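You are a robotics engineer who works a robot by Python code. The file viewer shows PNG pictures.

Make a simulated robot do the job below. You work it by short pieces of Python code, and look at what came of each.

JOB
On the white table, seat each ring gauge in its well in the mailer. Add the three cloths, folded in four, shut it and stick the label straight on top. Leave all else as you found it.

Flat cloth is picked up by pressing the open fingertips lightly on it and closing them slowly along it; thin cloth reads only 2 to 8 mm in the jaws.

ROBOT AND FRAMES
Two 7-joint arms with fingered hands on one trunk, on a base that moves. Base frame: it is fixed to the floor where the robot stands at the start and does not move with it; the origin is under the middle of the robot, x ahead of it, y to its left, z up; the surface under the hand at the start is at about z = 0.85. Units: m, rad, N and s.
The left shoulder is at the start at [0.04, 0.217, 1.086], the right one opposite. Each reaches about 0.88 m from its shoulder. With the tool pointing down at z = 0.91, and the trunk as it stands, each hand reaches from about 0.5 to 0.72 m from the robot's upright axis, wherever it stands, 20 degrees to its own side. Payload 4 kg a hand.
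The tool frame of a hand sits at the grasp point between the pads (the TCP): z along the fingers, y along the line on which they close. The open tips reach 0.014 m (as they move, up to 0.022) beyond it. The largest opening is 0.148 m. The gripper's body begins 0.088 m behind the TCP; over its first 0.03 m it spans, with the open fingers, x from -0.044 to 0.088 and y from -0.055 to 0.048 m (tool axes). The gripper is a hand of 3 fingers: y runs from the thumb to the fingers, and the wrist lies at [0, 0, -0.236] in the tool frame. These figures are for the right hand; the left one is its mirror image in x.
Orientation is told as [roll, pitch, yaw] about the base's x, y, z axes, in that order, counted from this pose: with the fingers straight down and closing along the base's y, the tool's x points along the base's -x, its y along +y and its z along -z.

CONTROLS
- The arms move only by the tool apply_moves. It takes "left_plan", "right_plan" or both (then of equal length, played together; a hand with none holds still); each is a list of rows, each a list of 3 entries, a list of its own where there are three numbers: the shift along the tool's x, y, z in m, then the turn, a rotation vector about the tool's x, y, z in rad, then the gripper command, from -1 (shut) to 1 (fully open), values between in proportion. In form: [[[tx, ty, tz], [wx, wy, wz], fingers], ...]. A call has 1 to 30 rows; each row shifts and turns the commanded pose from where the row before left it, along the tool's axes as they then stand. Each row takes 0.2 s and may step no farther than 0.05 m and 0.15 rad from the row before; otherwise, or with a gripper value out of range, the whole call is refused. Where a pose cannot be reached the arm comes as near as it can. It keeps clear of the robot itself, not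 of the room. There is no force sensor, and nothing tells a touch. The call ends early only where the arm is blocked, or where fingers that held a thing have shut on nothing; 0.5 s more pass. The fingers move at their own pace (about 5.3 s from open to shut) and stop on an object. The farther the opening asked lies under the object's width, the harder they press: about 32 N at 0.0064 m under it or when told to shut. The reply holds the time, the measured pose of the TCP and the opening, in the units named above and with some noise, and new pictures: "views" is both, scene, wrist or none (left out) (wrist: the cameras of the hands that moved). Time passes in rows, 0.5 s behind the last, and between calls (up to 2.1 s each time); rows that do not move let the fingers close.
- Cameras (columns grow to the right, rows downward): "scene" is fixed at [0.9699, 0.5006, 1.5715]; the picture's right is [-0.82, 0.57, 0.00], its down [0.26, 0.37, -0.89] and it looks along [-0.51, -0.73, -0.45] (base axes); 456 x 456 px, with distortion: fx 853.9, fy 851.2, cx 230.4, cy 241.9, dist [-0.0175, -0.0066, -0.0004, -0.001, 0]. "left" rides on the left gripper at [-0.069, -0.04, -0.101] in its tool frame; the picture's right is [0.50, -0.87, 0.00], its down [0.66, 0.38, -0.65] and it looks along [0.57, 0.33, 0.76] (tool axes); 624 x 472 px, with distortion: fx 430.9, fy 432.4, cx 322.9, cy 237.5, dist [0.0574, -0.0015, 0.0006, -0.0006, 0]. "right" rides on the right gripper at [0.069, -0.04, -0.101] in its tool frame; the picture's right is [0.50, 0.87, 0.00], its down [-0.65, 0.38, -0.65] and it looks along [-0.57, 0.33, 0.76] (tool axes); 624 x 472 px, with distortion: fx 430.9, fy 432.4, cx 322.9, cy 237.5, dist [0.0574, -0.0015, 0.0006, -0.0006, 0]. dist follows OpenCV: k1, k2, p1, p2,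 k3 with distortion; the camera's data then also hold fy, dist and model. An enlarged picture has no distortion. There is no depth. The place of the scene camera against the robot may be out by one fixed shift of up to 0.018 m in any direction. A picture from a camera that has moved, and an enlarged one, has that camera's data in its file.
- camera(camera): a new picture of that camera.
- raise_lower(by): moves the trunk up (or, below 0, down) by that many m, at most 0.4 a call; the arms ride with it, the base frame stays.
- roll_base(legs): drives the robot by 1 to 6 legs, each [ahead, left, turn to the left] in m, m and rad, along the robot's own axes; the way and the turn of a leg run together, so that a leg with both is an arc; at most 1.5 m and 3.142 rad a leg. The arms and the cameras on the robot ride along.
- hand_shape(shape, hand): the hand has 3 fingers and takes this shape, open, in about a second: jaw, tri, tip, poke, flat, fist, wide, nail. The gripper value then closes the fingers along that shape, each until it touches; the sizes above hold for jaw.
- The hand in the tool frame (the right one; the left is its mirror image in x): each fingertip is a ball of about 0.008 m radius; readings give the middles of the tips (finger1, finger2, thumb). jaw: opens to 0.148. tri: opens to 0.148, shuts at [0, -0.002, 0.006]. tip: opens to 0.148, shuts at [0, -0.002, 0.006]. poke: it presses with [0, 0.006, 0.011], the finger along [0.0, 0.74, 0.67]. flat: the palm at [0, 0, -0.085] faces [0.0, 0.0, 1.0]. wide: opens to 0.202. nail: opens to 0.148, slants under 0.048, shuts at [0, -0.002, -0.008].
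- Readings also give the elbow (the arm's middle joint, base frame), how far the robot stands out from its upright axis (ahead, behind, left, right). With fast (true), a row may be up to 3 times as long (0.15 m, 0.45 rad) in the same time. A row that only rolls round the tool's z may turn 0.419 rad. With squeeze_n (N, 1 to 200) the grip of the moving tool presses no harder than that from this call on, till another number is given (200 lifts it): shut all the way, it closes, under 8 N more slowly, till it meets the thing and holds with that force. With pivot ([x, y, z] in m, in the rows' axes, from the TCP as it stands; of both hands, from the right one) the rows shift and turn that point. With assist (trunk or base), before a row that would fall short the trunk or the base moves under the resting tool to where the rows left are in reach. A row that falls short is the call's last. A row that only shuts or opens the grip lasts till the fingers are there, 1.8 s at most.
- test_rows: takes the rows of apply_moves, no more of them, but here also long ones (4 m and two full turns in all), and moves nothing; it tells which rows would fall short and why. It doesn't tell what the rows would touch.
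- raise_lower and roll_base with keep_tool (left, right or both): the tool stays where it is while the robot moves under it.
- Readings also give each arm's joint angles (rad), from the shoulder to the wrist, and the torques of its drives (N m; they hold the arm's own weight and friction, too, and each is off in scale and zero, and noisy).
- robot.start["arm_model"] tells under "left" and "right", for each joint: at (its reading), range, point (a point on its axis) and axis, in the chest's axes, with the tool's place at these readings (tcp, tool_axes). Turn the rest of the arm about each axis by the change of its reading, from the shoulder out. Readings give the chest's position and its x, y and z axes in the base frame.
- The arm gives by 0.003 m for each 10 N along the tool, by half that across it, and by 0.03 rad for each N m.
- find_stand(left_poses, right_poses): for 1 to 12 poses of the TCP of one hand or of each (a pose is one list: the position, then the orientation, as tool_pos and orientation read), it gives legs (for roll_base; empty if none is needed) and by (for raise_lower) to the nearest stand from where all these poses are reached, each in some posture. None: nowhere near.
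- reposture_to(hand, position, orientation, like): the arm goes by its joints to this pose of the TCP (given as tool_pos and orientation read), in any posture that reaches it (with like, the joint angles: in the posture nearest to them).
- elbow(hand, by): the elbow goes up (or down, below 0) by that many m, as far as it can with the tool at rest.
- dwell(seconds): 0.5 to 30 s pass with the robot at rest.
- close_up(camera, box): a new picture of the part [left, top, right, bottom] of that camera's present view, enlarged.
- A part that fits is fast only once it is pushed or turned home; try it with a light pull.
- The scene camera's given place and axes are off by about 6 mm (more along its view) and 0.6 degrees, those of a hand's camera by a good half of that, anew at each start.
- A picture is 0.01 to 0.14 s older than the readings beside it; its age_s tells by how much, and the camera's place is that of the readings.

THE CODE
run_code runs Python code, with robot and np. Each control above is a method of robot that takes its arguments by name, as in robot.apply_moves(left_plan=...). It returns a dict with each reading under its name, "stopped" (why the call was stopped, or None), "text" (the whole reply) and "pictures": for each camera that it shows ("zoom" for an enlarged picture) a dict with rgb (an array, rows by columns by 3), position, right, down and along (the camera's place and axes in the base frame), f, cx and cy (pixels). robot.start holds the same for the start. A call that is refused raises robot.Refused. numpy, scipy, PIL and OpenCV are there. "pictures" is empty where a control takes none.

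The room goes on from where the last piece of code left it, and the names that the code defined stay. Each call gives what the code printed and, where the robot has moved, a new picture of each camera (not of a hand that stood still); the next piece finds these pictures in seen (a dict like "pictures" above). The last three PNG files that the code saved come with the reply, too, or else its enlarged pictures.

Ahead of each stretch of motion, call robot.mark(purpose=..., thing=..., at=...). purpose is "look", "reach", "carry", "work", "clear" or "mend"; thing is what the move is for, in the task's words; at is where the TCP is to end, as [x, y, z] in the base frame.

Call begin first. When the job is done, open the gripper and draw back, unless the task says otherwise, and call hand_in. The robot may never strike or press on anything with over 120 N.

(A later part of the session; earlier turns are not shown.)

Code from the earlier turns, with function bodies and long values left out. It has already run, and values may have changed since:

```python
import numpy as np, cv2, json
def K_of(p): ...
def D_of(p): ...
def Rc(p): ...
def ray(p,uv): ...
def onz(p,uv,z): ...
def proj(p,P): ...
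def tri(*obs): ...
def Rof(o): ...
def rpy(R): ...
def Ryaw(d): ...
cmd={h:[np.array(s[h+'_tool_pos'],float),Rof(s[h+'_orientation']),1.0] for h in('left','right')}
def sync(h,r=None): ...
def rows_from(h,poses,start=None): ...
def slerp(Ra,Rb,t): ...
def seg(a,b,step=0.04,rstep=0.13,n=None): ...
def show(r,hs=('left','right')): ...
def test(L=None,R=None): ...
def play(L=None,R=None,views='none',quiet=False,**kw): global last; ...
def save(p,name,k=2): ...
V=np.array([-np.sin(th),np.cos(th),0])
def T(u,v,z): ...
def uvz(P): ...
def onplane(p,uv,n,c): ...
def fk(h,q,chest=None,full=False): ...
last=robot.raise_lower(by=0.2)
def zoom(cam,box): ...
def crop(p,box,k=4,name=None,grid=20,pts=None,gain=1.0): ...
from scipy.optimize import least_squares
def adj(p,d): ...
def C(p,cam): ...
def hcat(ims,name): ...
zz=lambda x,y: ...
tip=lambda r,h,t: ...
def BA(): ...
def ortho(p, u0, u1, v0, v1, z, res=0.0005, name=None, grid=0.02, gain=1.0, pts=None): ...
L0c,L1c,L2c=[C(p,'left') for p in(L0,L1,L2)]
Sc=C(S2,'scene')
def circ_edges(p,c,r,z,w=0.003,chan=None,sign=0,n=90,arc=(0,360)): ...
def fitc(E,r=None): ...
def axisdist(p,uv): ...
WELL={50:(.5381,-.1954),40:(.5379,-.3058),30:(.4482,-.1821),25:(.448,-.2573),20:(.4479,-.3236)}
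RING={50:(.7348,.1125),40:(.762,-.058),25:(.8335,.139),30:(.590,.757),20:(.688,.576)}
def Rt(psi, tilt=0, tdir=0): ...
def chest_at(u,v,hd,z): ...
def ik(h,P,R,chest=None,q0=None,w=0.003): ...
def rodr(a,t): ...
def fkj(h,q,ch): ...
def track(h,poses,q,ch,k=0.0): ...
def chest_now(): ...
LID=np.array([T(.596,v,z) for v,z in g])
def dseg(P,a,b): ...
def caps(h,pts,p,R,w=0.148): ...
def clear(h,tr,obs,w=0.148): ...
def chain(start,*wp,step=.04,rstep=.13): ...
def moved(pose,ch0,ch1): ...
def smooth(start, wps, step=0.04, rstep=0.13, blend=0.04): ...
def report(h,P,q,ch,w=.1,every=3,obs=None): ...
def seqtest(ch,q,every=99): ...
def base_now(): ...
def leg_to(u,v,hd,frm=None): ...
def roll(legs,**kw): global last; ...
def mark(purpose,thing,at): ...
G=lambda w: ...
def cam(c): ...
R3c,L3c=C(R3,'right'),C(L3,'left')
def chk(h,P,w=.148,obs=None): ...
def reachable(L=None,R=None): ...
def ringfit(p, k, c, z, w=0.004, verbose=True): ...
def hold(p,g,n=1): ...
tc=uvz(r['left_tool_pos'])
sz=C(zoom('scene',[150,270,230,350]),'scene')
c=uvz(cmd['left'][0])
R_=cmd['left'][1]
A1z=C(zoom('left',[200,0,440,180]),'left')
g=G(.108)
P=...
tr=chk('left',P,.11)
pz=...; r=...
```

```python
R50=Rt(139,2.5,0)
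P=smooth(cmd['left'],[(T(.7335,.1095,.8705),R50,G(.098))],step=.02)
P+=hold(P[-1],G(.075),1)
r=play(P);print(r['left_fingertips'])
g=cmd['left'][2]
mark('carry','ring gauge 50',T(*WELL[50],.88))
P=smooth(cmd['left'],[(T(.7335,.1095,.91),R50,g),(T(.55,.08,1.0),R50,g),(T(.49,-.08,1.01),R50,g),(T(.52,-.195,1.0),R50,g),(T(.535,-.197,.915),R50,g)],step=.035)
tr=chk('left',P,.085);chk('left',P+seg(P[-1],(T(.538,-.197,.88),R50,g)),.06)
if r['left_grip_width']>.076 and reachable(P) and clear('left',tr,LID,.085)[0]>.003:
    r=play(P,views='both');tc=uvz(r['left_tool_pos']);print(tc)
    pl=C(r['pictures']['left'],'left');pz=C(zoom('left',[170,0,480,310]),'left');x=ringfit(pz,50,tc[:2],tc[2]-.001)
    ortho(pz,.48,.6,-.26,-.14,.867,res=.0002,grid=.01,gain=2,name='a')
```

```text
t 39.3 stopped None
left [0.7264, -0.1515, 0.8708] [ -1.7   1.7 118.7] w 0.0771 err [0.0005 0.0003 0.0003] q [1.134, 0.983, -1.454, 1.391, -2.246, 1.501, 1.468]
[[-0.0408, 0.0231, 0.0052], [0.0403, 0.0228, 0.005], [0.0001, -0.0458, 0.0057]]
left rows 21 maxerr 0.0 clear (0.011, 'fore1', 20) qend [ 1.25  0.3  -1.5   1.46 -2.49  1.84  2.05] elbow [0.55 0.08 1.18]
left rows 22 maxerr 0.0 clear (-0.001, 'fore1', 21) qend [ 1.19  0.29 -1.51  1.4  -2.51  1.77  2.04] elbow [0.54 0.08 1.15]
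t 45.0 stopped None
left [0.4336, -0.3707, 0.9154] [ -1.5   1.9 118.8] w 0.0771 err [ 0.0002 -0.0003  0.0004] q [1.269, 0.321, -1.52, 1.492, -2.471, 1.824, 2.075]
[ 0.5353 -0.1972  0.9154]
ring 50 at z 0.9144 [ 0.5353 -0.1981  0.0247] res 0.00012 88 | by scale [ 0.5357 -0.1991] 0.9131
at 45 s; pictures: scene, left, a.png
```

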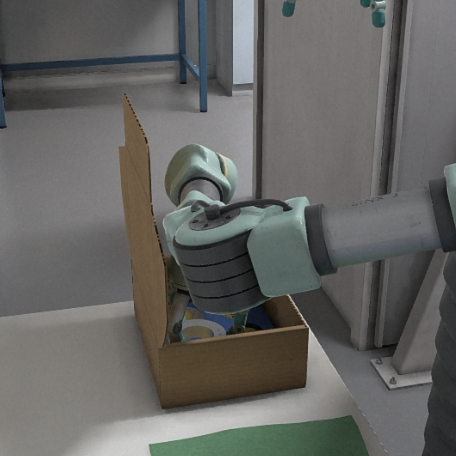

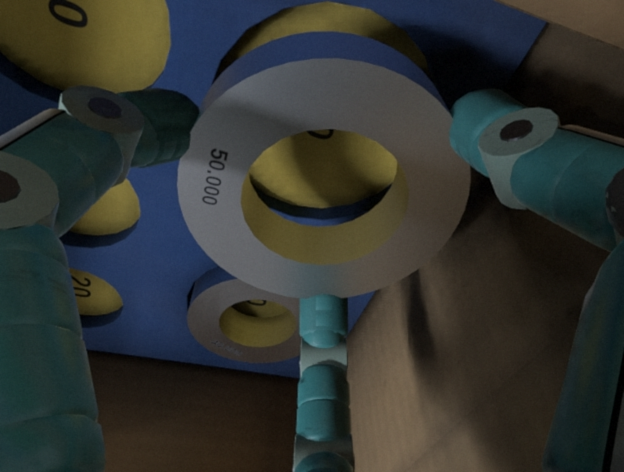

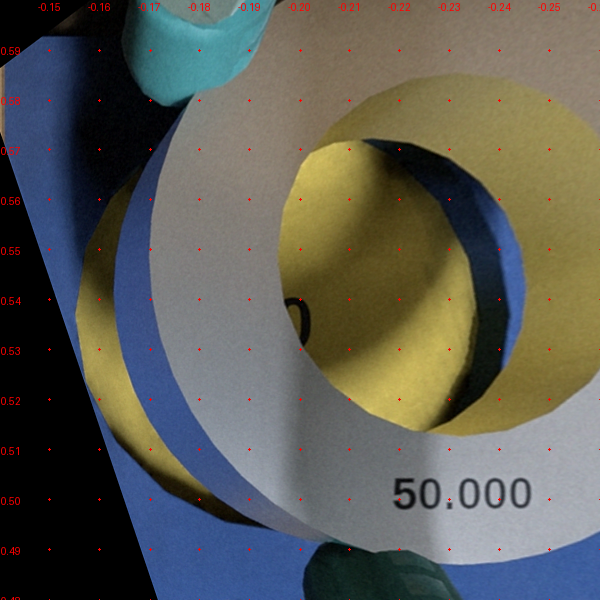

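```python
cc=(.537,-.1985)
E1=circ_edges(pz,cc,.0433,.867,chan=[-1,0,1],sign=1,arc=(70,165),n=50,w=.003)
E2=circ_edges(pz,cc,.0433,.867,chan=[0,0,1],sign=1,arc=(262,310),n=30,w=.002)
print(fitc(E1,.0433),fitc(np.r_[E1,E2]))
E=circ_edges(pz,x[:2],.025,.9135,sign=0,w=.001);print('ring at .9135',fitc(E))
ringfit(pl,40,(.538,-.308),.878)
sz=C(zoom('scene',[120,140,260,360]),'scene');crop(sz,(0,0,456,456),2,'b',gain=1.4,grid=0)
```

```text
(array([ 0.5373, -0.1986,  0.0433]), np.float64(0.00010712409108357482)) (array([ 0.5372, -0.1984,  0.0431]), np.float64(0.00012729510986243114))
ring at .9135 (array([ 0.5355, -0.1987,  0.0249]), np.float64(8.659690180656127e-05))
ring 40 at z 0.878 [ 0.5392 -0.3082  0.0207] res 0.00021 57 | by scale [ 0.5381 -0.302 ] 0.8827
at 45 s; pictures: b.png
```

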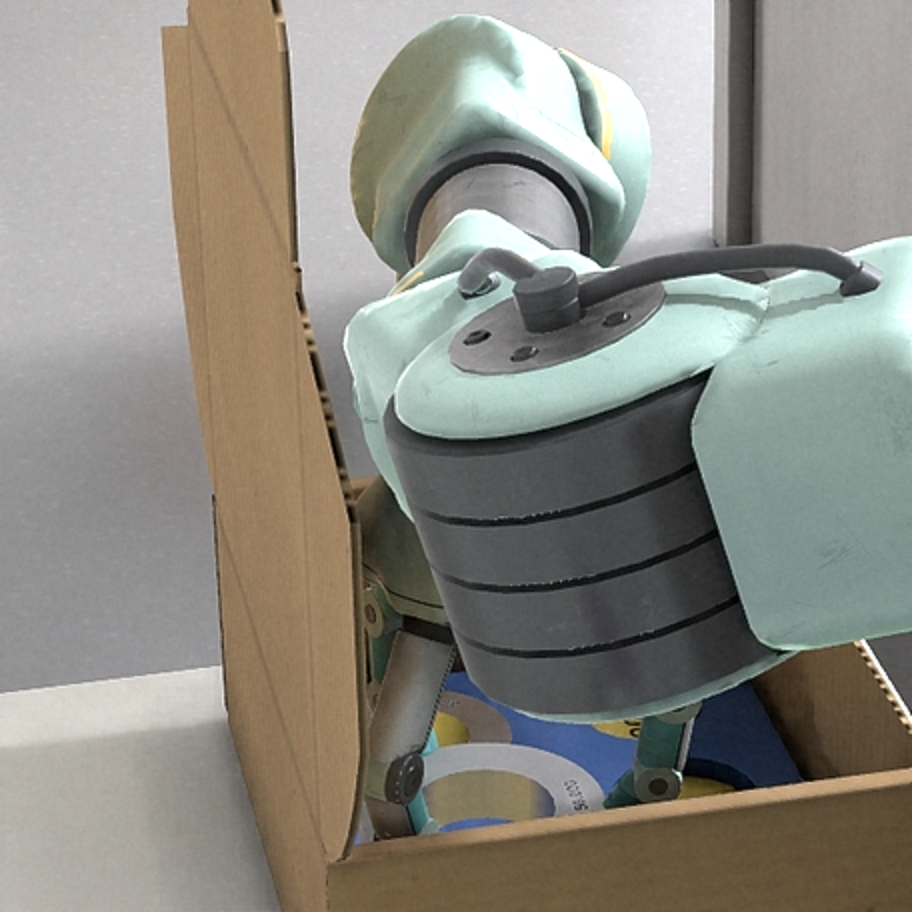

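```python
c=uvz(cmd['left'][0])
P=smooth(cmd['left'],[(T(c[0]+.0014,c[1]+.0003,.8915),R50,g)],step=.012)
r=play(P);tc=uvz(r['left_tool_pos']);print(tc)
pz=C(zoom('left',[160,0,490,310]),'left');x=ringfit(pz,50,tc[:2],tc[2]-.002)
E1=circ_edges(pz,(.5373,-.1986),.0433,.867,chan=[0,0,1],sign=1,arc=(65,155),n=50,w=.0012);print(fitc(E1,.0433))
ortho(pz,.48,.6,-.26,-.14,.867,res=.00015,grid=.01,gain=2,name='a',pts=E1)
```

```text
t 46.1 stopped None
left [0.4354, -0.3705, 0.8916] [ -1.5   1.9 118.8] w 0.0771 err [0.0006 0.0001 0.0001] q [1.227, 0.314, -1.525, 1.456, -2.487, 1.782, 2.072]
[ 0.5369 -0.1964  0.8916]
ring 50 at z 0.8896 [ 0.5373 -0.1978  0.0249] res 8e-05 89 | by scale [ 0.5374 -0.198 ] 0.8893
(array([ 0.5376, -0.1983,  0.0433]), np.float64(0.00014324350992491602))
at 46 s; pictures: scene, left, a.png
```

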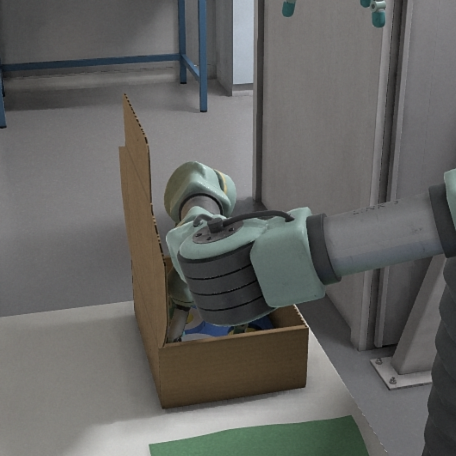

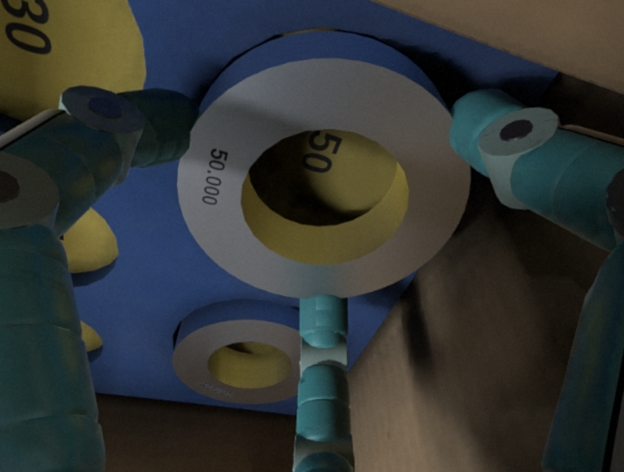

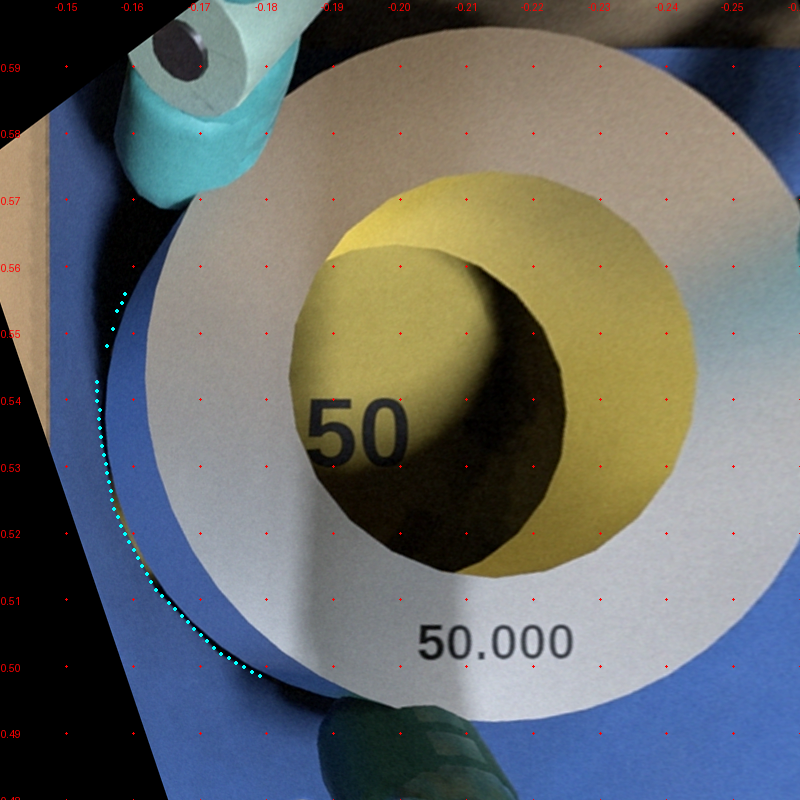

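```python
c=uvz(cmd['left'][0])
P=chain(cmd['left'],(T(c[0],c[1]-.0004,.889),R50,g),(T(c[0],c[1]-.0004,.8805),R50,g),step=.0045)
r=play(P);tc=uvz(r['left_tool_pos']);print(tc)
pz=C(zoom('left',[160,0,490,310]),'left');x=ringfit(pz,50,tc[:2],tc[2]-.002)
```

```text
t 47.2 stopped None
left [0.4354, -0.3711, 0.8823] [ -1.4   1.7 118.8] w 0.0771 err [ 0.0007 -0.0001  0.0018] q [1.211, 0.307, -1.525, 1.431, -2.489, 1.763, 2.065]
[ 0.5371 -0.197   0.8823]
ring 50 at z 0.8803 [ 0.5373 -0.1984  0.0249] res 0.00012 86 | by scale [ 0.5375 -0.1988] 0.8797
at 47 s; pictures: scene, left, 070_zoom.png
```

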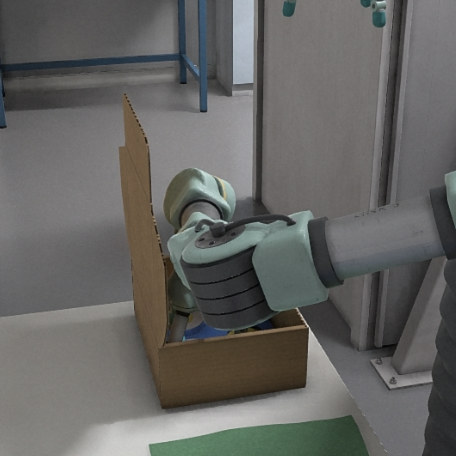

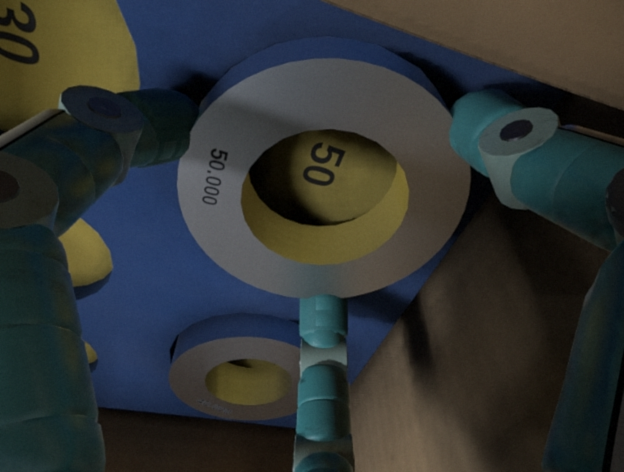

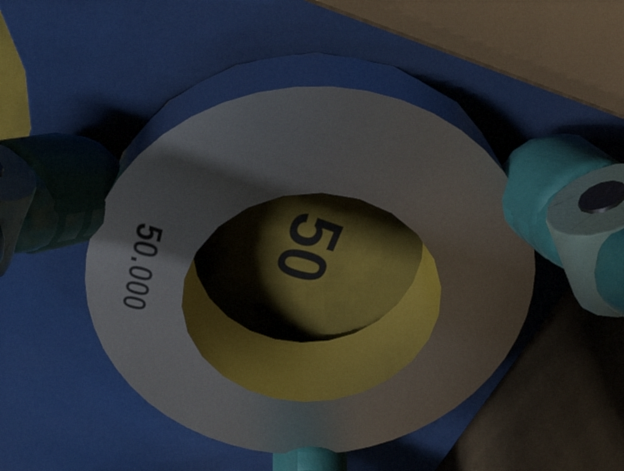

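```python
c=uvz(cmd['left'][0])
mark('clear','ring gauge 50',T(.51,-.195,1.0))
g=G(.092)
P=hold(cmd['left'],g,1)+smooth(cmd['left'],[(T(c[0]-.0005,c[1]-.0005,.905),R50,g),(T(.515,-.205,.99),R50,g)],step=.03,blend=.02)
r=play(P,views='wrist');A2=C(r['pictures']['left'],'left');A2z=C(zoom('left',[200,0,470,190]),'left');ringfit(A2z,50,(.5375,-.198),.878)
mark('reach','ring gauge 25',T(.832,.137,.871))
g=G(.076)
P=smooth(cmd['left'],[(T(.49,-.08,1.01),Rt(130),g),(T(.56,.08,1.0),Rt(115),g),(T(.81,.135,.97),Rt(92),g),(T(.8325,.137,.915),Rt(90),g)],step=.04)
tr=chk('left',P,.09)
if reachable(P+seg(P[-1],(T(.8325,.137,.87),Rt(90),g))) and clear('left',tr[1:],LID,.09)[0]>.005:
    r=play(P,views='wrist')
    pz=C(zoom('left',[220,10,430,210]),'left');x=ringfit(pz,25,(.8325,.137),.870);print(uvz(r['left_tool_pos']))
```

```text
t 49.9 stopped None
left [0.4125, -0.3716, 0.9903] [ -1.6   1.9 118.8] w 0.0937 err [ 0.0006 -0.0007  0.0003] q [1.401, 0.307, -1.499, 1.585, -2.416, 1.955, 2.101]
ring 50 at z 0.878 [ 0.5372 -0.1982  0.0246] res 0.00013 88 | by scale [ 0.5381 -0.1993] 0.8744
left rows 18 maxerr 0.0001 clear (0.035, 'palm', 5) qend [ 1.34  0.79 -1.62  0.7  -1.97  1.56  0.07] elbow [0.58 0.25 1.22]
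t 54.8 stopped None
left [0.8292, -0.1599, 0.9148] [ 0.1  0.  69.7] w 0.0754 err [ 0.0009  0.0004 -0.0002] q [1.335, 0.805, -1.588, 0.733, -2.005, 1.574, 0.075]
ring 25 at z 0.87 [0.8316 0.1364 0.0124] res 2e-05 89 | by scale [0.8312 0.1357] 0.8684
[0.8332 0.1377 0.9148]
at 55 s; pictures: scene, left, 073_zoom.png, 076_zoom.png
```

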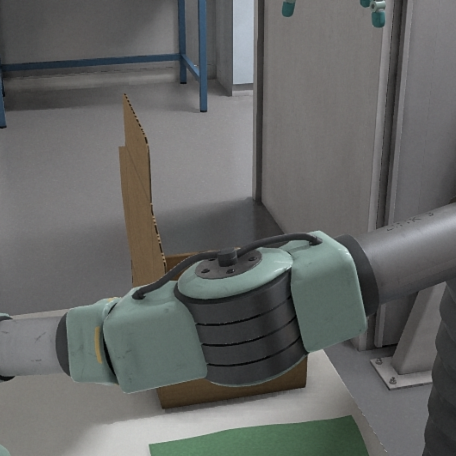

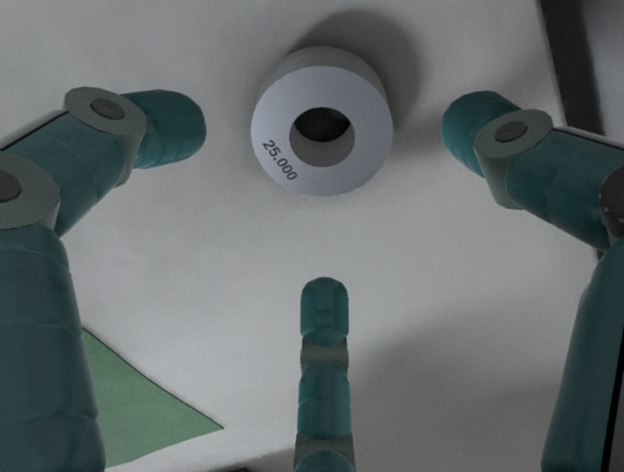

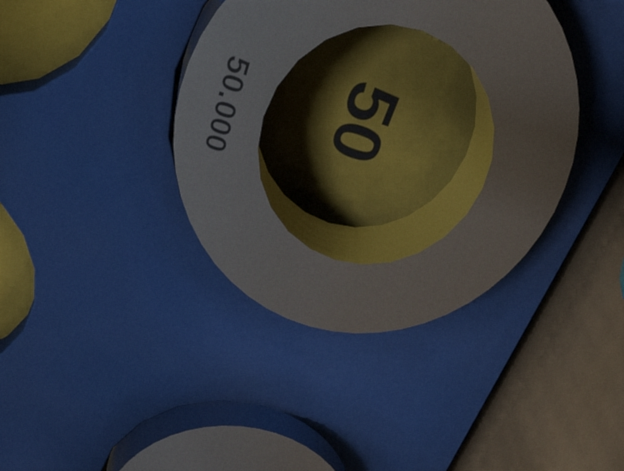

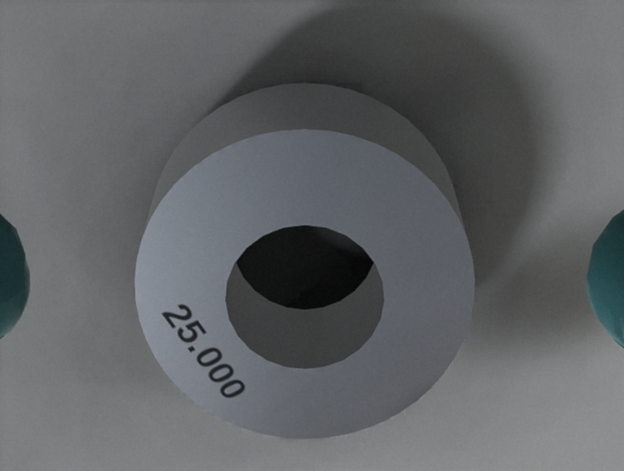

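```python
print(last['t'],uvz(cmd['left'][0]))
R25=Rt(90)
P=smooth(cmd['left'],[(T(.8313,.1365,.871),R25,G(.066))],step=.02)
P+=hold(P[-1],G(.044),1)
r=play(P);print(r['left_fingertips'])
g=cmd['left'][2]
mark('carry','ring gauge 25',T(*WELL[25],.88))
P=smooth(cmd['left'],[(T(.8313,.1365,.91),R25,g),(T(.56,.08,1.0),R25,g),(T(.47,-.08,1.01),R25,g),(T(.452,-.255,1.0),R25,g),(T(.449,-.2595,.91),R25,g)],step=.035)
tr=chk('left',P,.085)
if r['left_grip_width']>.045 and reachable(P) and clear('left',tr,LID,.085)[0]>.003:
    r=play(P,views='both');tc=uvz(r['left_tool_pos']);print(tc)
    pl=C(r['pictures']['left'],'left');pz=C(zoom('left',[200,20,450,280]),'left');x=ringfit(pz,25,tc[:2],tc[2]-.002)
    ortho(pz,.40,.50,-.31,-.21,.867,res=.00015,grid=.01,gain=2,name='a')
```

```text
54.8 [0.8325 0.137  0.915 ]
t 57.8 stopped None
left [0.8275, -0.1602, 0.871] [ 0.1  0.  69.7] w 0.0499 err [0.0005 0.0002 0.    ] q [1.25, 0.742, -1.559, 0.611, -1.969, 1.492, 0.044]
[[-0.0261, 0.0172, 0.0053], [0.0264, 0.0149, 0.0052], [0.0002, -0.0309, 0.0046]]
left rows 26 maxerr 0.0 clear (0.032, 'fore1', 25) qend [ 1.29  0.09 -1.6   1.38 -2.38  1.77  1.37] elbow [0.52 0.01 1.18]
t 64.2 stopped None
left [0.3318, -0.4003, 0.9106] [ 0.  -0.1 69.7] w 0.0505 err [ 0.0007 -0.0011  0.0006] q [1.3, 0.103, -1.609, 1.401, -2.374, 1.759, 1.389]
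[ 0.4501 -0.2603  0.9106]
ring 25 at z 0.9086 [ 0.45   -0.2615  0.0126] res 2e-05 90 | by scale [ 0.4502 -0.2611] 0.9092
at 64 s; pictures: scene, left, a.png
```

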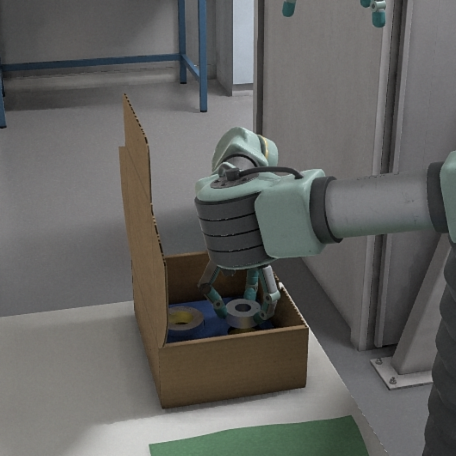

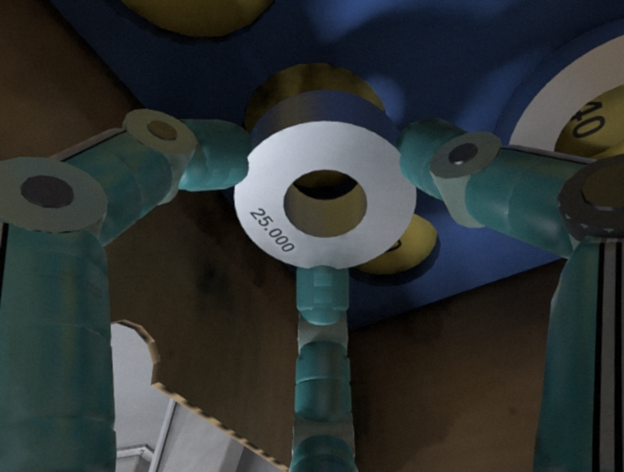

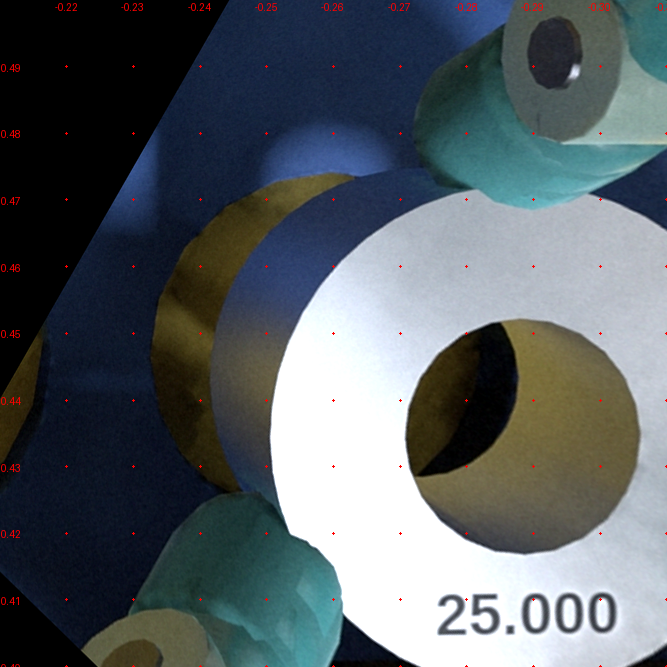

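```python
E1=circ_edges(pz,(.447,-.260),.0273,.867,chan=[-1,0,1],sign=1,arc=(0,140),n=60,w=.002);w25,e=fitc(E1,.0273);print(w25,e,len(E1))
d=w25[:2]-np.array([.4501,-.2613]);print(d)
c=uvz(cmd['left'][0])
P=smooth(cmd['left'],[(T(c[0]+d[0],c[1]+d[1],.8912),R25,g)],step=.01)
r=play(P);tc=uvz(r['left_tool_pos']);print(tc)
pz=C(zoom('left',[200,40,450,280]),'left');x=ringfit(pz,25,tc[:2],tc[2]-.0015)
E1=circ_edges(pz,w25[:2],.0273,.867,chan=[-1,0,1],sign=1,arc=(10,115),n=50,w=.0012);print(fitc(E1,.0273))
ortho(pz,.40,.50,-.31,-.21,.867,res=.00013,grid=.01,gain=2.5,name='a',pts=E1)
```

```text
[ 0.455  -0.209   0.0273] 0.005775353446300747 60
[0.0049 0.0523]
t 66.2 stopped None
left [0.3543, -0.3521, 0.8921] [ 0.  -0.1 69.7] w 0.0508 err [ 0.0005 -0.0003  0.0009] q [1.26, 0.243, -1.63, 1.599, -2.419, 1.742, 1.464]
[ 0.4545 -0.2073  0.8921]
ring 25 at z 0.8906000000000001 [ 0.4552 -0.2078  0.0125] res 3e-05 90 | by scale [ 0.4552 -0.2078] 0.8907
(array([ 0.4546, -0.2094,  0.0273]), np.float64(0.00018573779116076543))
at 66 s; pictures: scene, left, a.png
```

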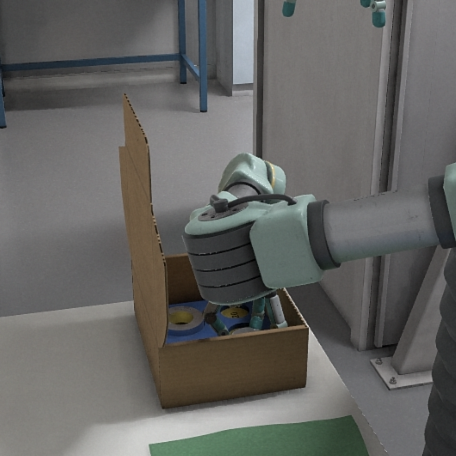

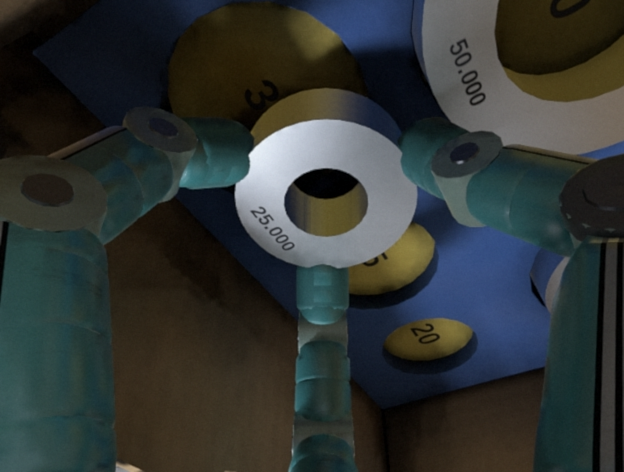

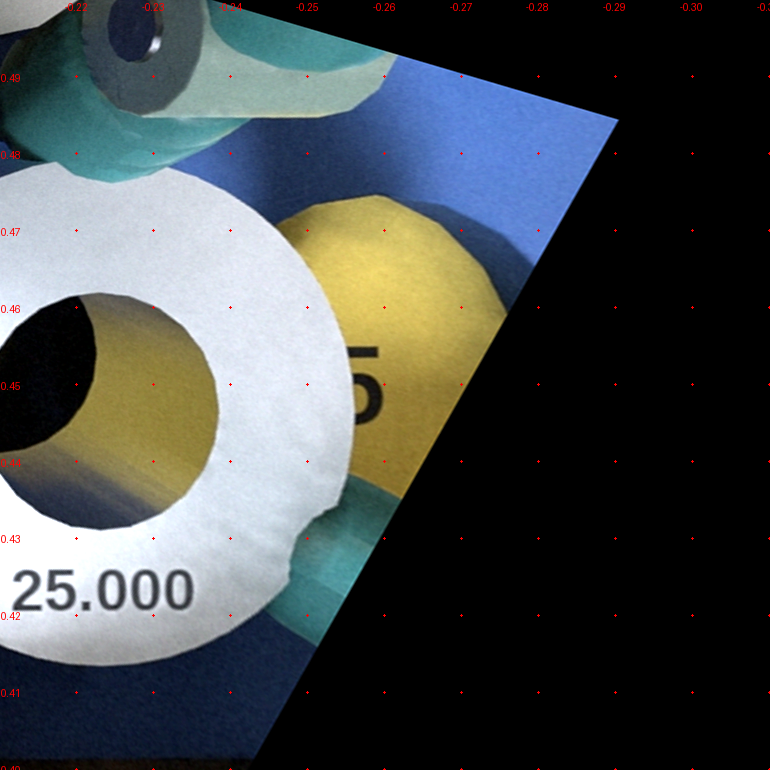

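```python
def fitw(E,c,r):
    o=least_squares(lambda x:np.linalg.norm(E-x,axis=1)-r,c,loss='cauchy',f_scale=.0003,x_scale=.001);e=float(np.median(np.abs(o.fun)))
    assert np.linalg.norm(o.x-c)<.004 and e<.0005,(o.x,e)
    return o.x,round(e,5),len(E)
E1=circ_edges(pl,(.447,-.260),.0273,.867,chan=[-1,0,1],sign=1,arc=(0,140),n=60,w=.002);w25,e,n=fitw(E1,(.447,-.260),.0273);print(w25,e,n)
d=w25-np.array([.4552,-.2078]);print(d);c=uvz(cmd['left'][0])
assert abs(c[0]+d[0]-.446)<.003 and abs(c[1]+d[1]+.259)<.003
mark('mend','ring gauge 25',T(*w25,.88))
P=smooth(cmd['left'],[(T(c[0]+d[0]*.4,c[1]+d[1]*.3,.897),R25,g),(T(c[0]+d[0],c[1]+d[1],.8912),R25,g)],step=.02,blend=.01)
r=play(P);tc=uvz(r['left_tool_pos']);print(tc)
pz=C(zoom('left',[200,40,450,280]),'left');x=ringfit(pz,25,tc[:2],tc[2]-.0015)
E1=circ_edges(pz,w25,.0273,.867,chan=[-1,0,1],sign=1,arc=(10,115),n=50,w=.0012)
ortho(pz,.40,.50,-.31,-.21,.867,res=.00013,grid=.01,gain=2.5,name='a',pts=E1)
print(fitw(E1,w25,.0273))
```

```text
[ 0.4469 -0.2599] 0.00013 60
[-0.0083 -0.0521]
t 67.6 stopped None
left [0.3287, -0.3983, 0.8915] [ 0.  -0.2 69.7] w 0.0508 err [ 0.0008 -0.0005  0.0003] q [1.269, 0.096, -1.623, 1.384, -2.386, 1.728, 1.4]
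[ 0.4465 -0.2595  0.8915]
ring 25 at z 0.89 [ 0.447  -0.2601  0.0125] res 3e-05 90 | by scale [ 0.4471 -0.26  ] 0.8902
(array([ 0.447 , -0.2599]), 9e-05, 50)
at 68 s; pictures: scene, left, a.png
```

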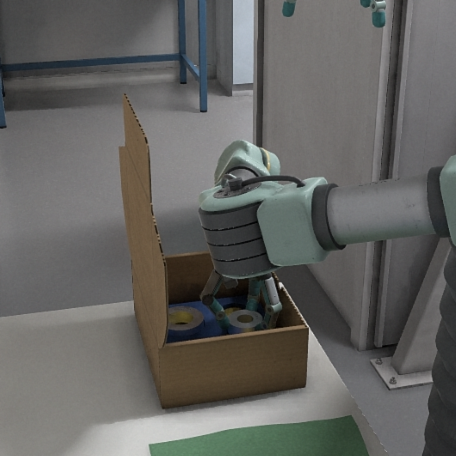

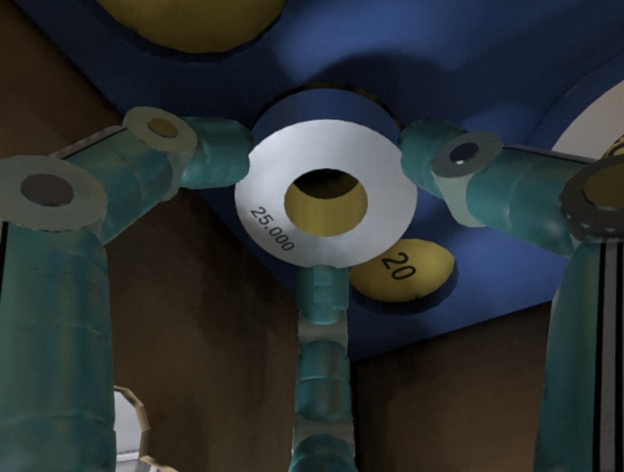

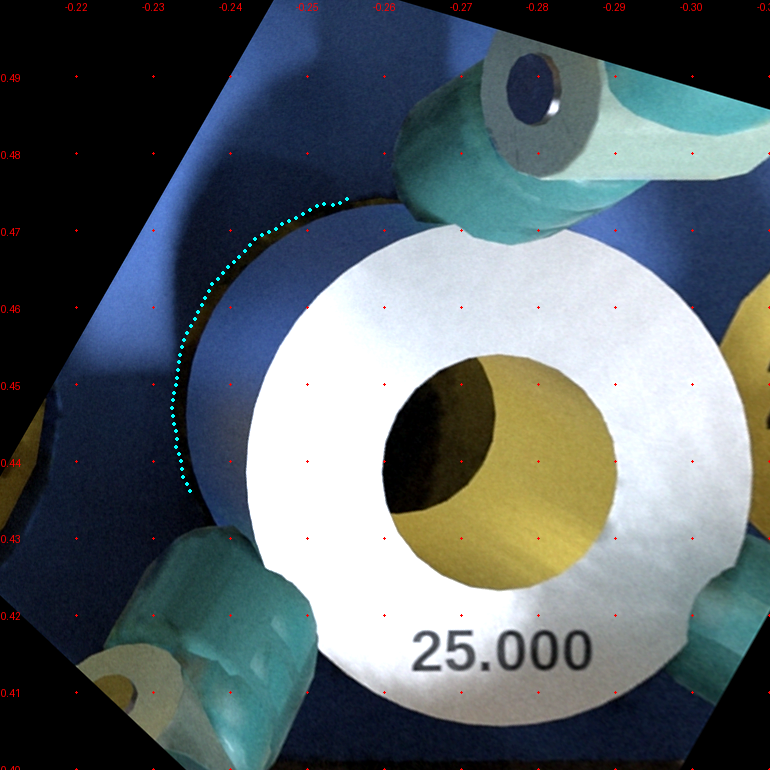

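```python
c=uvz(cmd['left'][0])
mark('carry','ring gauge 25',T(*w25,.88))
P=chain(cmd['left'],(T(c[0],c[1],.8802),R25,g),step=.004)
r=play(P);tc=uvz(r['left_tool_pos']);print(tc)
pz=C(zoom('left',[200,40,450,280]),'left');x=ringfit(pz,25,tc[:2],tc[2]-.0015)
if tc[2]<.883:
    mark('clear','ring gauge 25',T(.47,.05,1.03))
    g=G(.061)
    P=hold(cmd['left'],g,1)+smooth(cmd['left'],[(T(c[0]+.001,c[1],.92),R25,g),(T(.455,-.25,1.0),R25,g),(T(.47,-.1,1.03),Rt(97),G(.087)),(T(.49,.08,1.03),Rt(104),G(.087))],step=.035,blend=.025)
    tr=chk('left',P,.07)
    r=play(P,views='both')
    A3=C(zoom('right',[340,0,624,215]),'right')
```

```text
t 68.6 stopped None
left [0.3291, -0.3983, 0.8807] [ 0.  -0.1 69.7] w 0.0508 err [ 0.0012 -0.0005  0.0005] q [1.25, 0.091, -1.628, 1.365, -2.395, 1.71, 1.398]
[ 0.4468 -0.2594  0.8807]
ring 25 at z 0.8792000000000001 [ 0.4476 -0.26    0.0125] res 5e-05 90 | by scale [ 0.4476 -0.26  ] 0.8792
left rows 16 maxerr 0.0001 clear (0.032, 'fore1', 0) qend [ 1.44  1.09 -1.49  2.42 -2.27  1.94  1.56] elbow [0.56 0.35 1.26]
t 73.1 stopped None
left [0.488, -0.0943, 1.03] [ 0.1  0.3 83.7] w 0.0867 err [0.0007 0.0007 0.    ] q [1.443, 1.101, -1.494, 2.433, -2.265, 1.932, 1.56]
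at 73 s; pictures: scene, left, 090_zoom.png, 092_zoom.png
```

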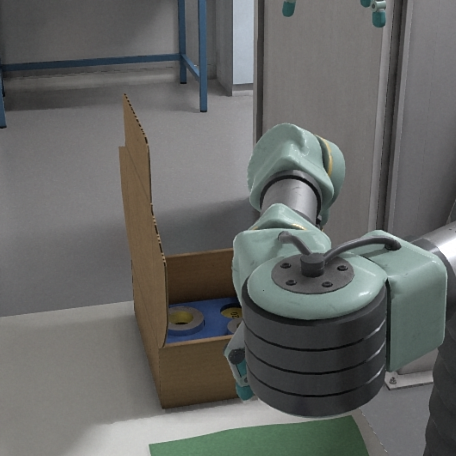

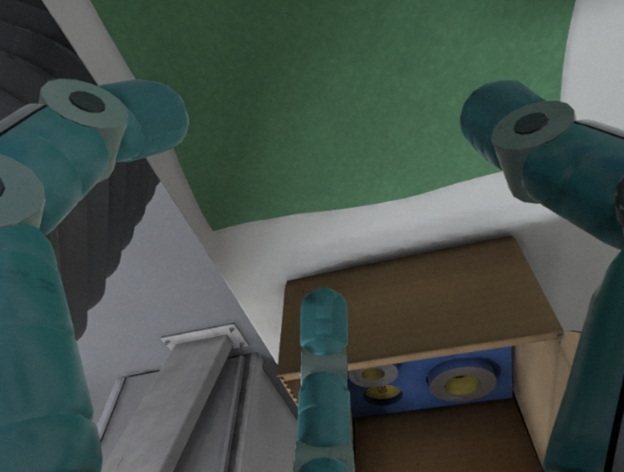

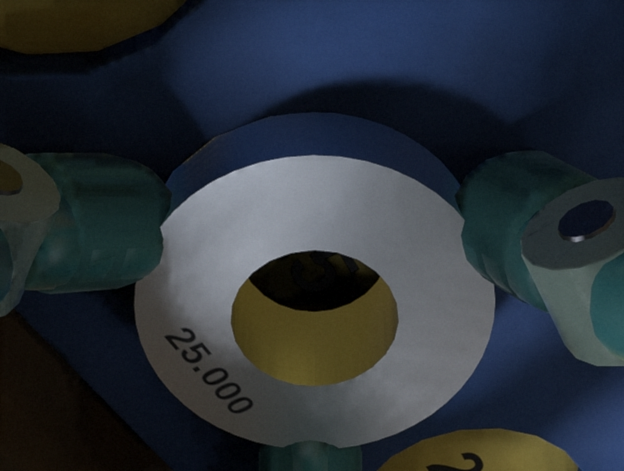

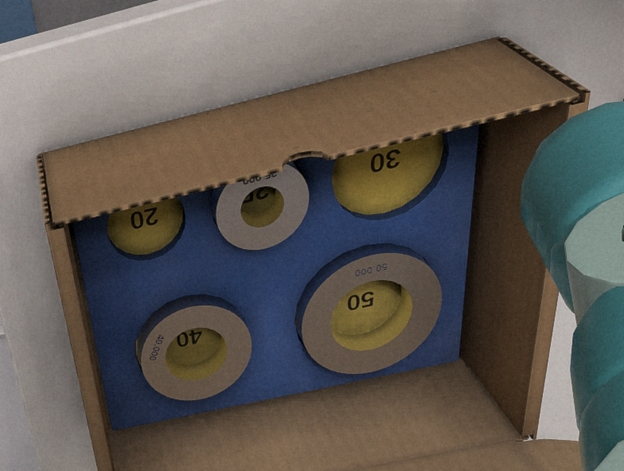

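```python
pl=C(r['pictures']['left'],'left');bp,bh=base_now()
def support(p,uvs):
    o=np.array(p['position'])
    for q in uvs:
        d=ray(p,q)[0];oo=o[:2]-bp;t=-(oo@d[:2])/(d[:2]@d[:2]);X=oo+t*d[:2]
        print('  dir rel robot',round(np.degrees(np.arctan2(X[1],X[0])-bh),1),'support',round(np.linalg.norm(X),3),'z',round(o[2]+t*d[2],2))
support(pl,[(158,190),(125,265),(87,335)]);support(Sc,[(456,200),(432,380)])
print('left wall',uvz(onz(L2c,[(325,176),(465,217)],0.)),'bench leg',uvz(onz(L2c,[(543,230)],0.)))
print('far wall',uvz(onz(R3c,[(60,200),(330,140)],0.)))
print('leg',uvz(onplane(R3c,[(331,20),(354,15),(330,0)],V,-.375)))
print('behind',uvz(onz(L1c,[(163,289),(311,270)],0.)),'steel foot',uvz(onz(Sc,[(370,360),(392,390)],0.)))
# right arm in the forward family
ch=chest_at(.095,.56,0,1.286)
for nm,h,P,R in[('r20up','right',T(.66,.5,1.06),Rt(75)),('r20','right',T(.686,.574,.87),Rt(75)),('r30','left',T(.588,.755,.87),Rt(104))]:
    q,e=ik(h,P,R,ch,[1.5,.5,-1.65,1.2,-2.1,1.7,.3]);print(nm,q.round(2),round(e,4),uvz(fkj(h,q,ch)[2][3]).round(2))
```

```text
dir rel robot -14.2 support 0.213 z 0.65
  dir rel robot -13.6 support 0.217 z 0.79
  dir rel robot -13.9 support 0.215 z 0.89
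  dir rel robot 5.2 support 0.2 z 1.16
  dir rel robot 5.2 support 0.201 z 0.89
left wall [[ 0.1391  1.1167  0.    ]
 [-0.4721  1.102   0.    ]] bench leg [[-0.8116  1.0493  0.    ]]
far wall [[ 0.9194 -1.6431  0.    ]
 [ 0.9278 -0.5364  0.    ]]
leg [[  0.2222  -0.375    1.2774]
 [ 21.402   -0.375  -81.5432]
 [  0.222   -0.375    1.2536]]
behind [[-0.8117  1.0647  0.    ]
 [-0.8018  0.3846  0.    ]] steel foot [[-0.2506 -1.3009  0.    ]
 [-0.2543 -1.1341  0.    ]]
r20up [ 1.61  0.27 -1.61  1.3  -2.12  1.88  0.69] 0.0 [0.49 0.28 1.3 ]
r20 [ 1.28 -0.08 -1.65  0.68 -2.18  1.56  0.59] 0.0001 [0.48 0.4  1.18]
r30 [ 1.23  0.63 -1.64  1.61 -2.33  1.58  0.81] 0.0001 [0.43 0.97 1.18]
at 73 s; pictures: none, as the robot has not moved
```

```python
print('handle',uvz(onplane(L2c,[(268,428),(298,436),(268,400)],V,1.09)),uvz(onplane(L2c,[(280,431)],V,1.05)))
def wallclear(h,tr,w=.1):
    m=(9,)
    for i,(q,e,pts,p,R) in enumerate(tr):
        for nm,a,b,r_ in caps(h,pts,p,R,w):
            for x in(a,b):
                y=uvz(x);d=min(1.09-y[1],.915-y[0])-r_
                if d<m[0]:m=(round(float(d),3),nm,i)
    return m
RING.update({30:(.589,.754),20:(.686,.574)})
mark('reach','ring gauge 30',T(*RING[30],.871))
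l1=leg_to(.06,.30,0);print(l1)
r=roll([l1])
R30=Rt(105);g=G(.087)
P=smooth(cmd['left'],[(T(.57,.74,.98),R30,g),(T(*RING[30],.93),R30,g)])
tr=chk('left',P,.09);print(wallclear('left',tr))
ch2=chest_at(.105,.51,10,1.286);t2=track('left',[P[-1]]*2,tr[-1][0],ch2);print(t2[-1][0],t2[-1][1],wallclear('left',t2))
if r['stopped'] is None and reachable(P):
    r=play(P,views='wrist')
    pz=C(zoom('left',[210,0,440,200]),'left');x30=ringfit(pz,30,RING[30],.870,w=.006);print(uvz(r['left_tool_pos']))
```

```text
handle [[0.2663 1.09   1.0046]
 [0.2038 1.09   1.0101]
 [0.2725 1.09   0.9483]] [[0.2519 1.05   1.0255]]
[-0.08296135543523943, 0.23509251238832232, 0.6147067330052916]
t 75.7 stopped None base [0.0599 0.3048 0.    ] hd 0.02024493453194012 [0.1619, 0.2651, -0.353] chest [0.0656 0.3087 1.2852]
left [0.3924 0.5744 1.0306] [  0.1146   0.1146 139.3033]
right [0.4791 0.0616 1.3232] [-0.2292 -0.     -9.7803]
left rows 9 maxerr 0.0 clear (0.6, 'fing', 0) qend [ 1.38  0.98 -1.65  1.3  -2.08  1.56  0.13] elbow [0.33 0.81 1.24]
(0.167, 'elbow', 2)
[ 1.3755  0.5337 -1.6582  1.5667 -2.2403  1.6629  0.6412] 1.0451590676137324e-06 (0.07, 'elbow', 1)
t 78.7 stopped None
left [0.8139, 0.5008, 0.9298] [ 0.1  0.  84.8] w 0.0867 err [-0.0001 -0.002  -0.0002] q [1.361, 0.991, -1.621, 1.319, -2.094, 1.578, 0.134]
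ring 30 at z 0.87 [0.5887 0.7512 0.0148] res 4e-05 90 | by scale [0.5885 0.7504] 0.8682
[0.5896 0.7521 0.9298]
at 79 s; pictures: scene, right, left, 097_zoom.png
```

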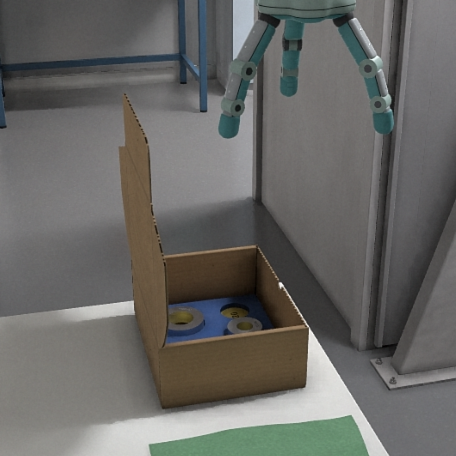

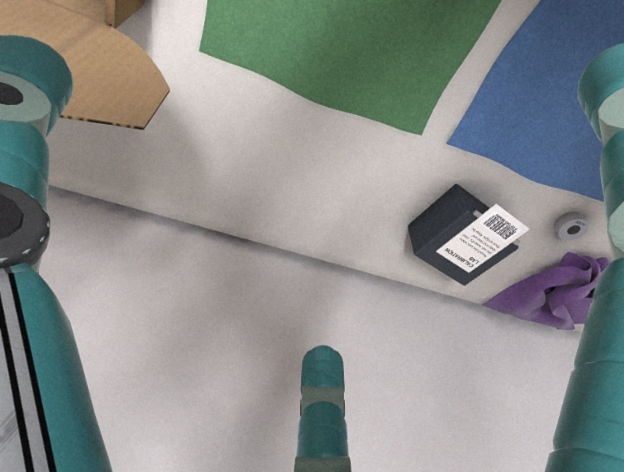

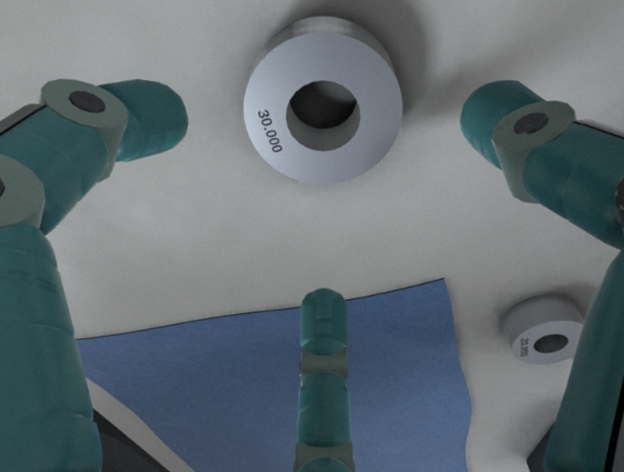

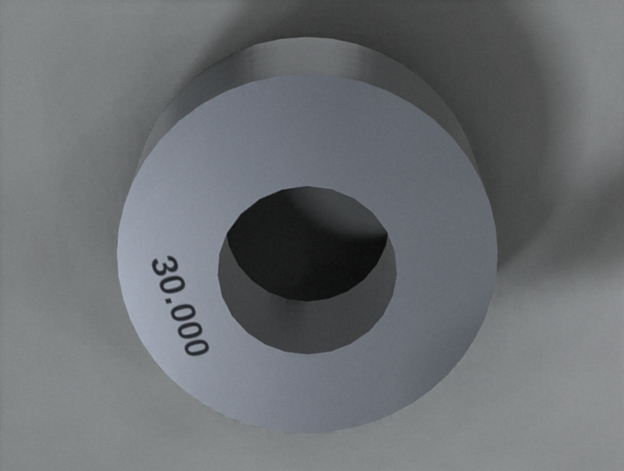

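```python
L4=C(r['pictures']['left'],'left');R4=C(seen['right'],'right')
print('ring20 from left',end=' ');ringfit(C(zoom('left',[495,290,595,370]),'left'),20,RING[20],.870,w=.005)
R30=Rt(105,3,135)
P=smooth(cmd['left'],[(T(.5885,.7525,.870),R30,G(.076))],step=.02)
P+=hold(P[-1],G(.054),1)
r=play(P);print(r['left_fingertips'])
if r['left_grip_width']>.055:
    g=cmd['left'][2];mark('carry','ring gauge 30',T(*WELL[30],.88))
    P=smooth(cmd['left'],[(T(.5885,.7525,.91),R30,g),(T(.54,.76,1.02),R30,g)],step=.035)
    r=play(P)
    mark('reach','ring gauge 20',T(*RING[20],.871))
    l2=leg_to(.10,.51,10);print(l2)
    r=roll([l2],keep_tool='left');print(r['left_joint angles'],uvz(r['left_elbow']))
```

```text
ring20 from left ring 20 at z 0.87 [0.6858 0.5716 0.0099] res 3e-05 90 | by scale [0.6869 0.5682] 0.8678
t 81.3 stopped None
left [0.8132, 0.4992, 0.8699] [ 1.6 -2.7 84.7] w 0.058 err [ 0.0002 -0.0024 -0.0001] q [1.257, 0.908, -1.632, 1.201, -2.105, 1.496, 0.15]
[[-0.0309, 0.0191, 0.0051], [0.0296, 0.0176, 0.0051], [0.0009, -0.0359, 0.0047]]
t 83.2 stopped None
left [0.7704, 0.5226, 1.0203] [ 1.5 -2.7 84.7] w 0.058 err [ 0.0003 -0.0029  0.0003] q [1.578, 1.136, -1.669, 1.59, -2.175, 1.848, 0.133]
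[0.057919960193847216, 0.20126614292115003, 0.17440185530483057]
t 88.1 stopped None base [0.1037 0.5082 0.    ] hd 9.755314279405754 [0.2736, 0.4407, -0.184] chest [0.1096 0.5122 1.2851]
left [0.544  0.7548 1.02  ] [  1.7189  -2.9221 104.8113]
right [0.5579 0.3384 1.3221] [-0.1146  0.1146 -0.0973]
[1.543, 0.62, -1.623, 1.841, -2.211, 1.904, 0.7] [0.384  0.9705 1.276 ]
at 88 s; pictures: scene, right, left, 099_zoom.png
```

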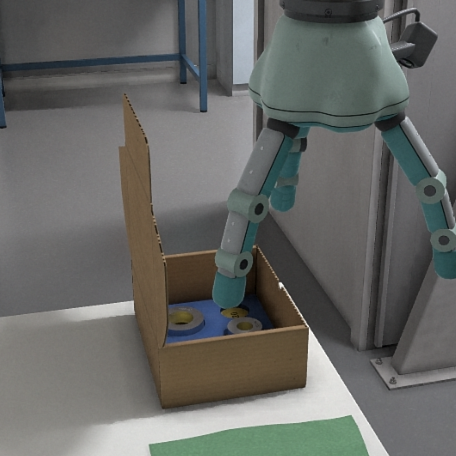

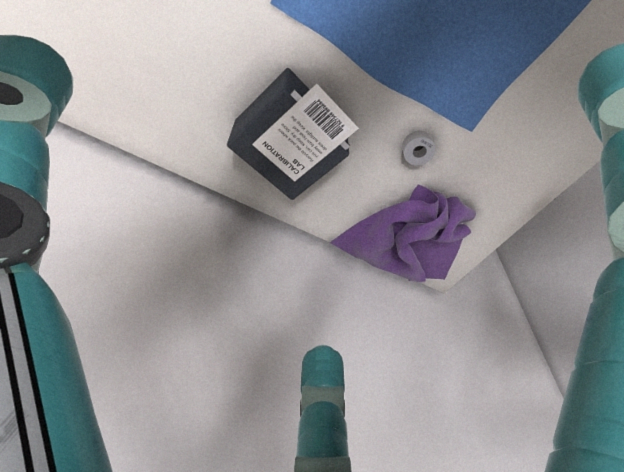

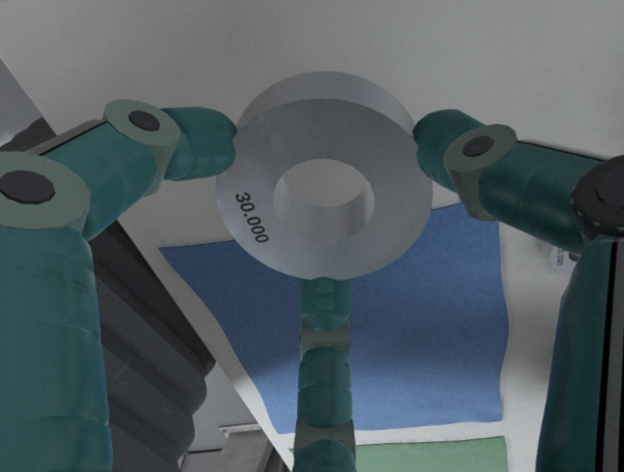

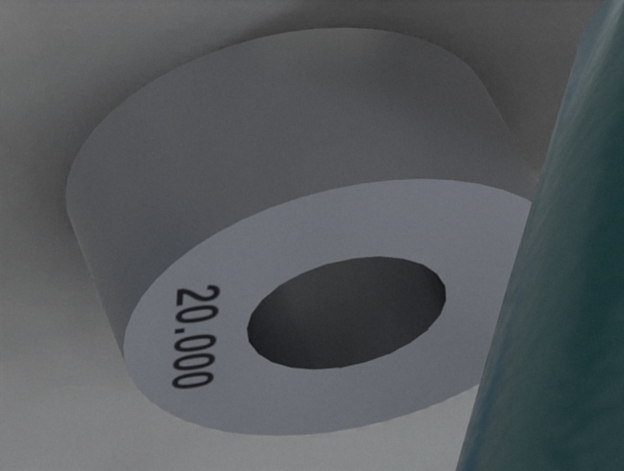

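```python
R5=C(cam('right'),'right');R5p=C(zoom('right',[320,170,490,300]),'right');R5l=C(zoom('right',[210,60,380,205]),'right');R5r=C(zoom('right',[380,115,460,180]),'right')
x20=ringfit(R5r,20,(.686,.572),.870,w=.005)
hcat([crop(R5p,(0,0,624,472),1.4,grid=0,gain=1.3),crop(R5l,(0,0,624,472),1.4,grid=0,gain=1.1)],'a')
R20=Rt(75,3,225);tgt=T(.61,.48,1.08)
q,e=ik('right',tgt,Rt(75),chest_now(),[1.6,.4,-1.7,1.4,-2.1,1.85,.6]);print(q.round(2),e)
r=robot.reposture_to(hand='right',position=[float(x) for x in tgt],orientation=[float(x) for x in rpy(Rt(75))],like=[float(x) for x in q]);last=r;sync('right');print(r['text'])
```

```text
ring 20 at z 0.87 [0.6877 0.5755 0.0099] res 2e-05 90 | by scale [0.6894 0.578 ] 0.8651
[ 1.64  0.52 -1.58  1.75 -2.13  1.93  1.04] 5.090937454341894e-05
Traceback (most recent call last):
  File "code45", line 7, in <module>
    r=robot.reposture_to(hand='right',position=[float(x) for x in tgt],orientation=[float(x) for x in rpy(Rt(75))],like=[float(x) for x in q]);last=r;sync('right');print(r['text'])
Refused: it found no way there; nothing moved
at 88 s; pictures: scene, a.png
```

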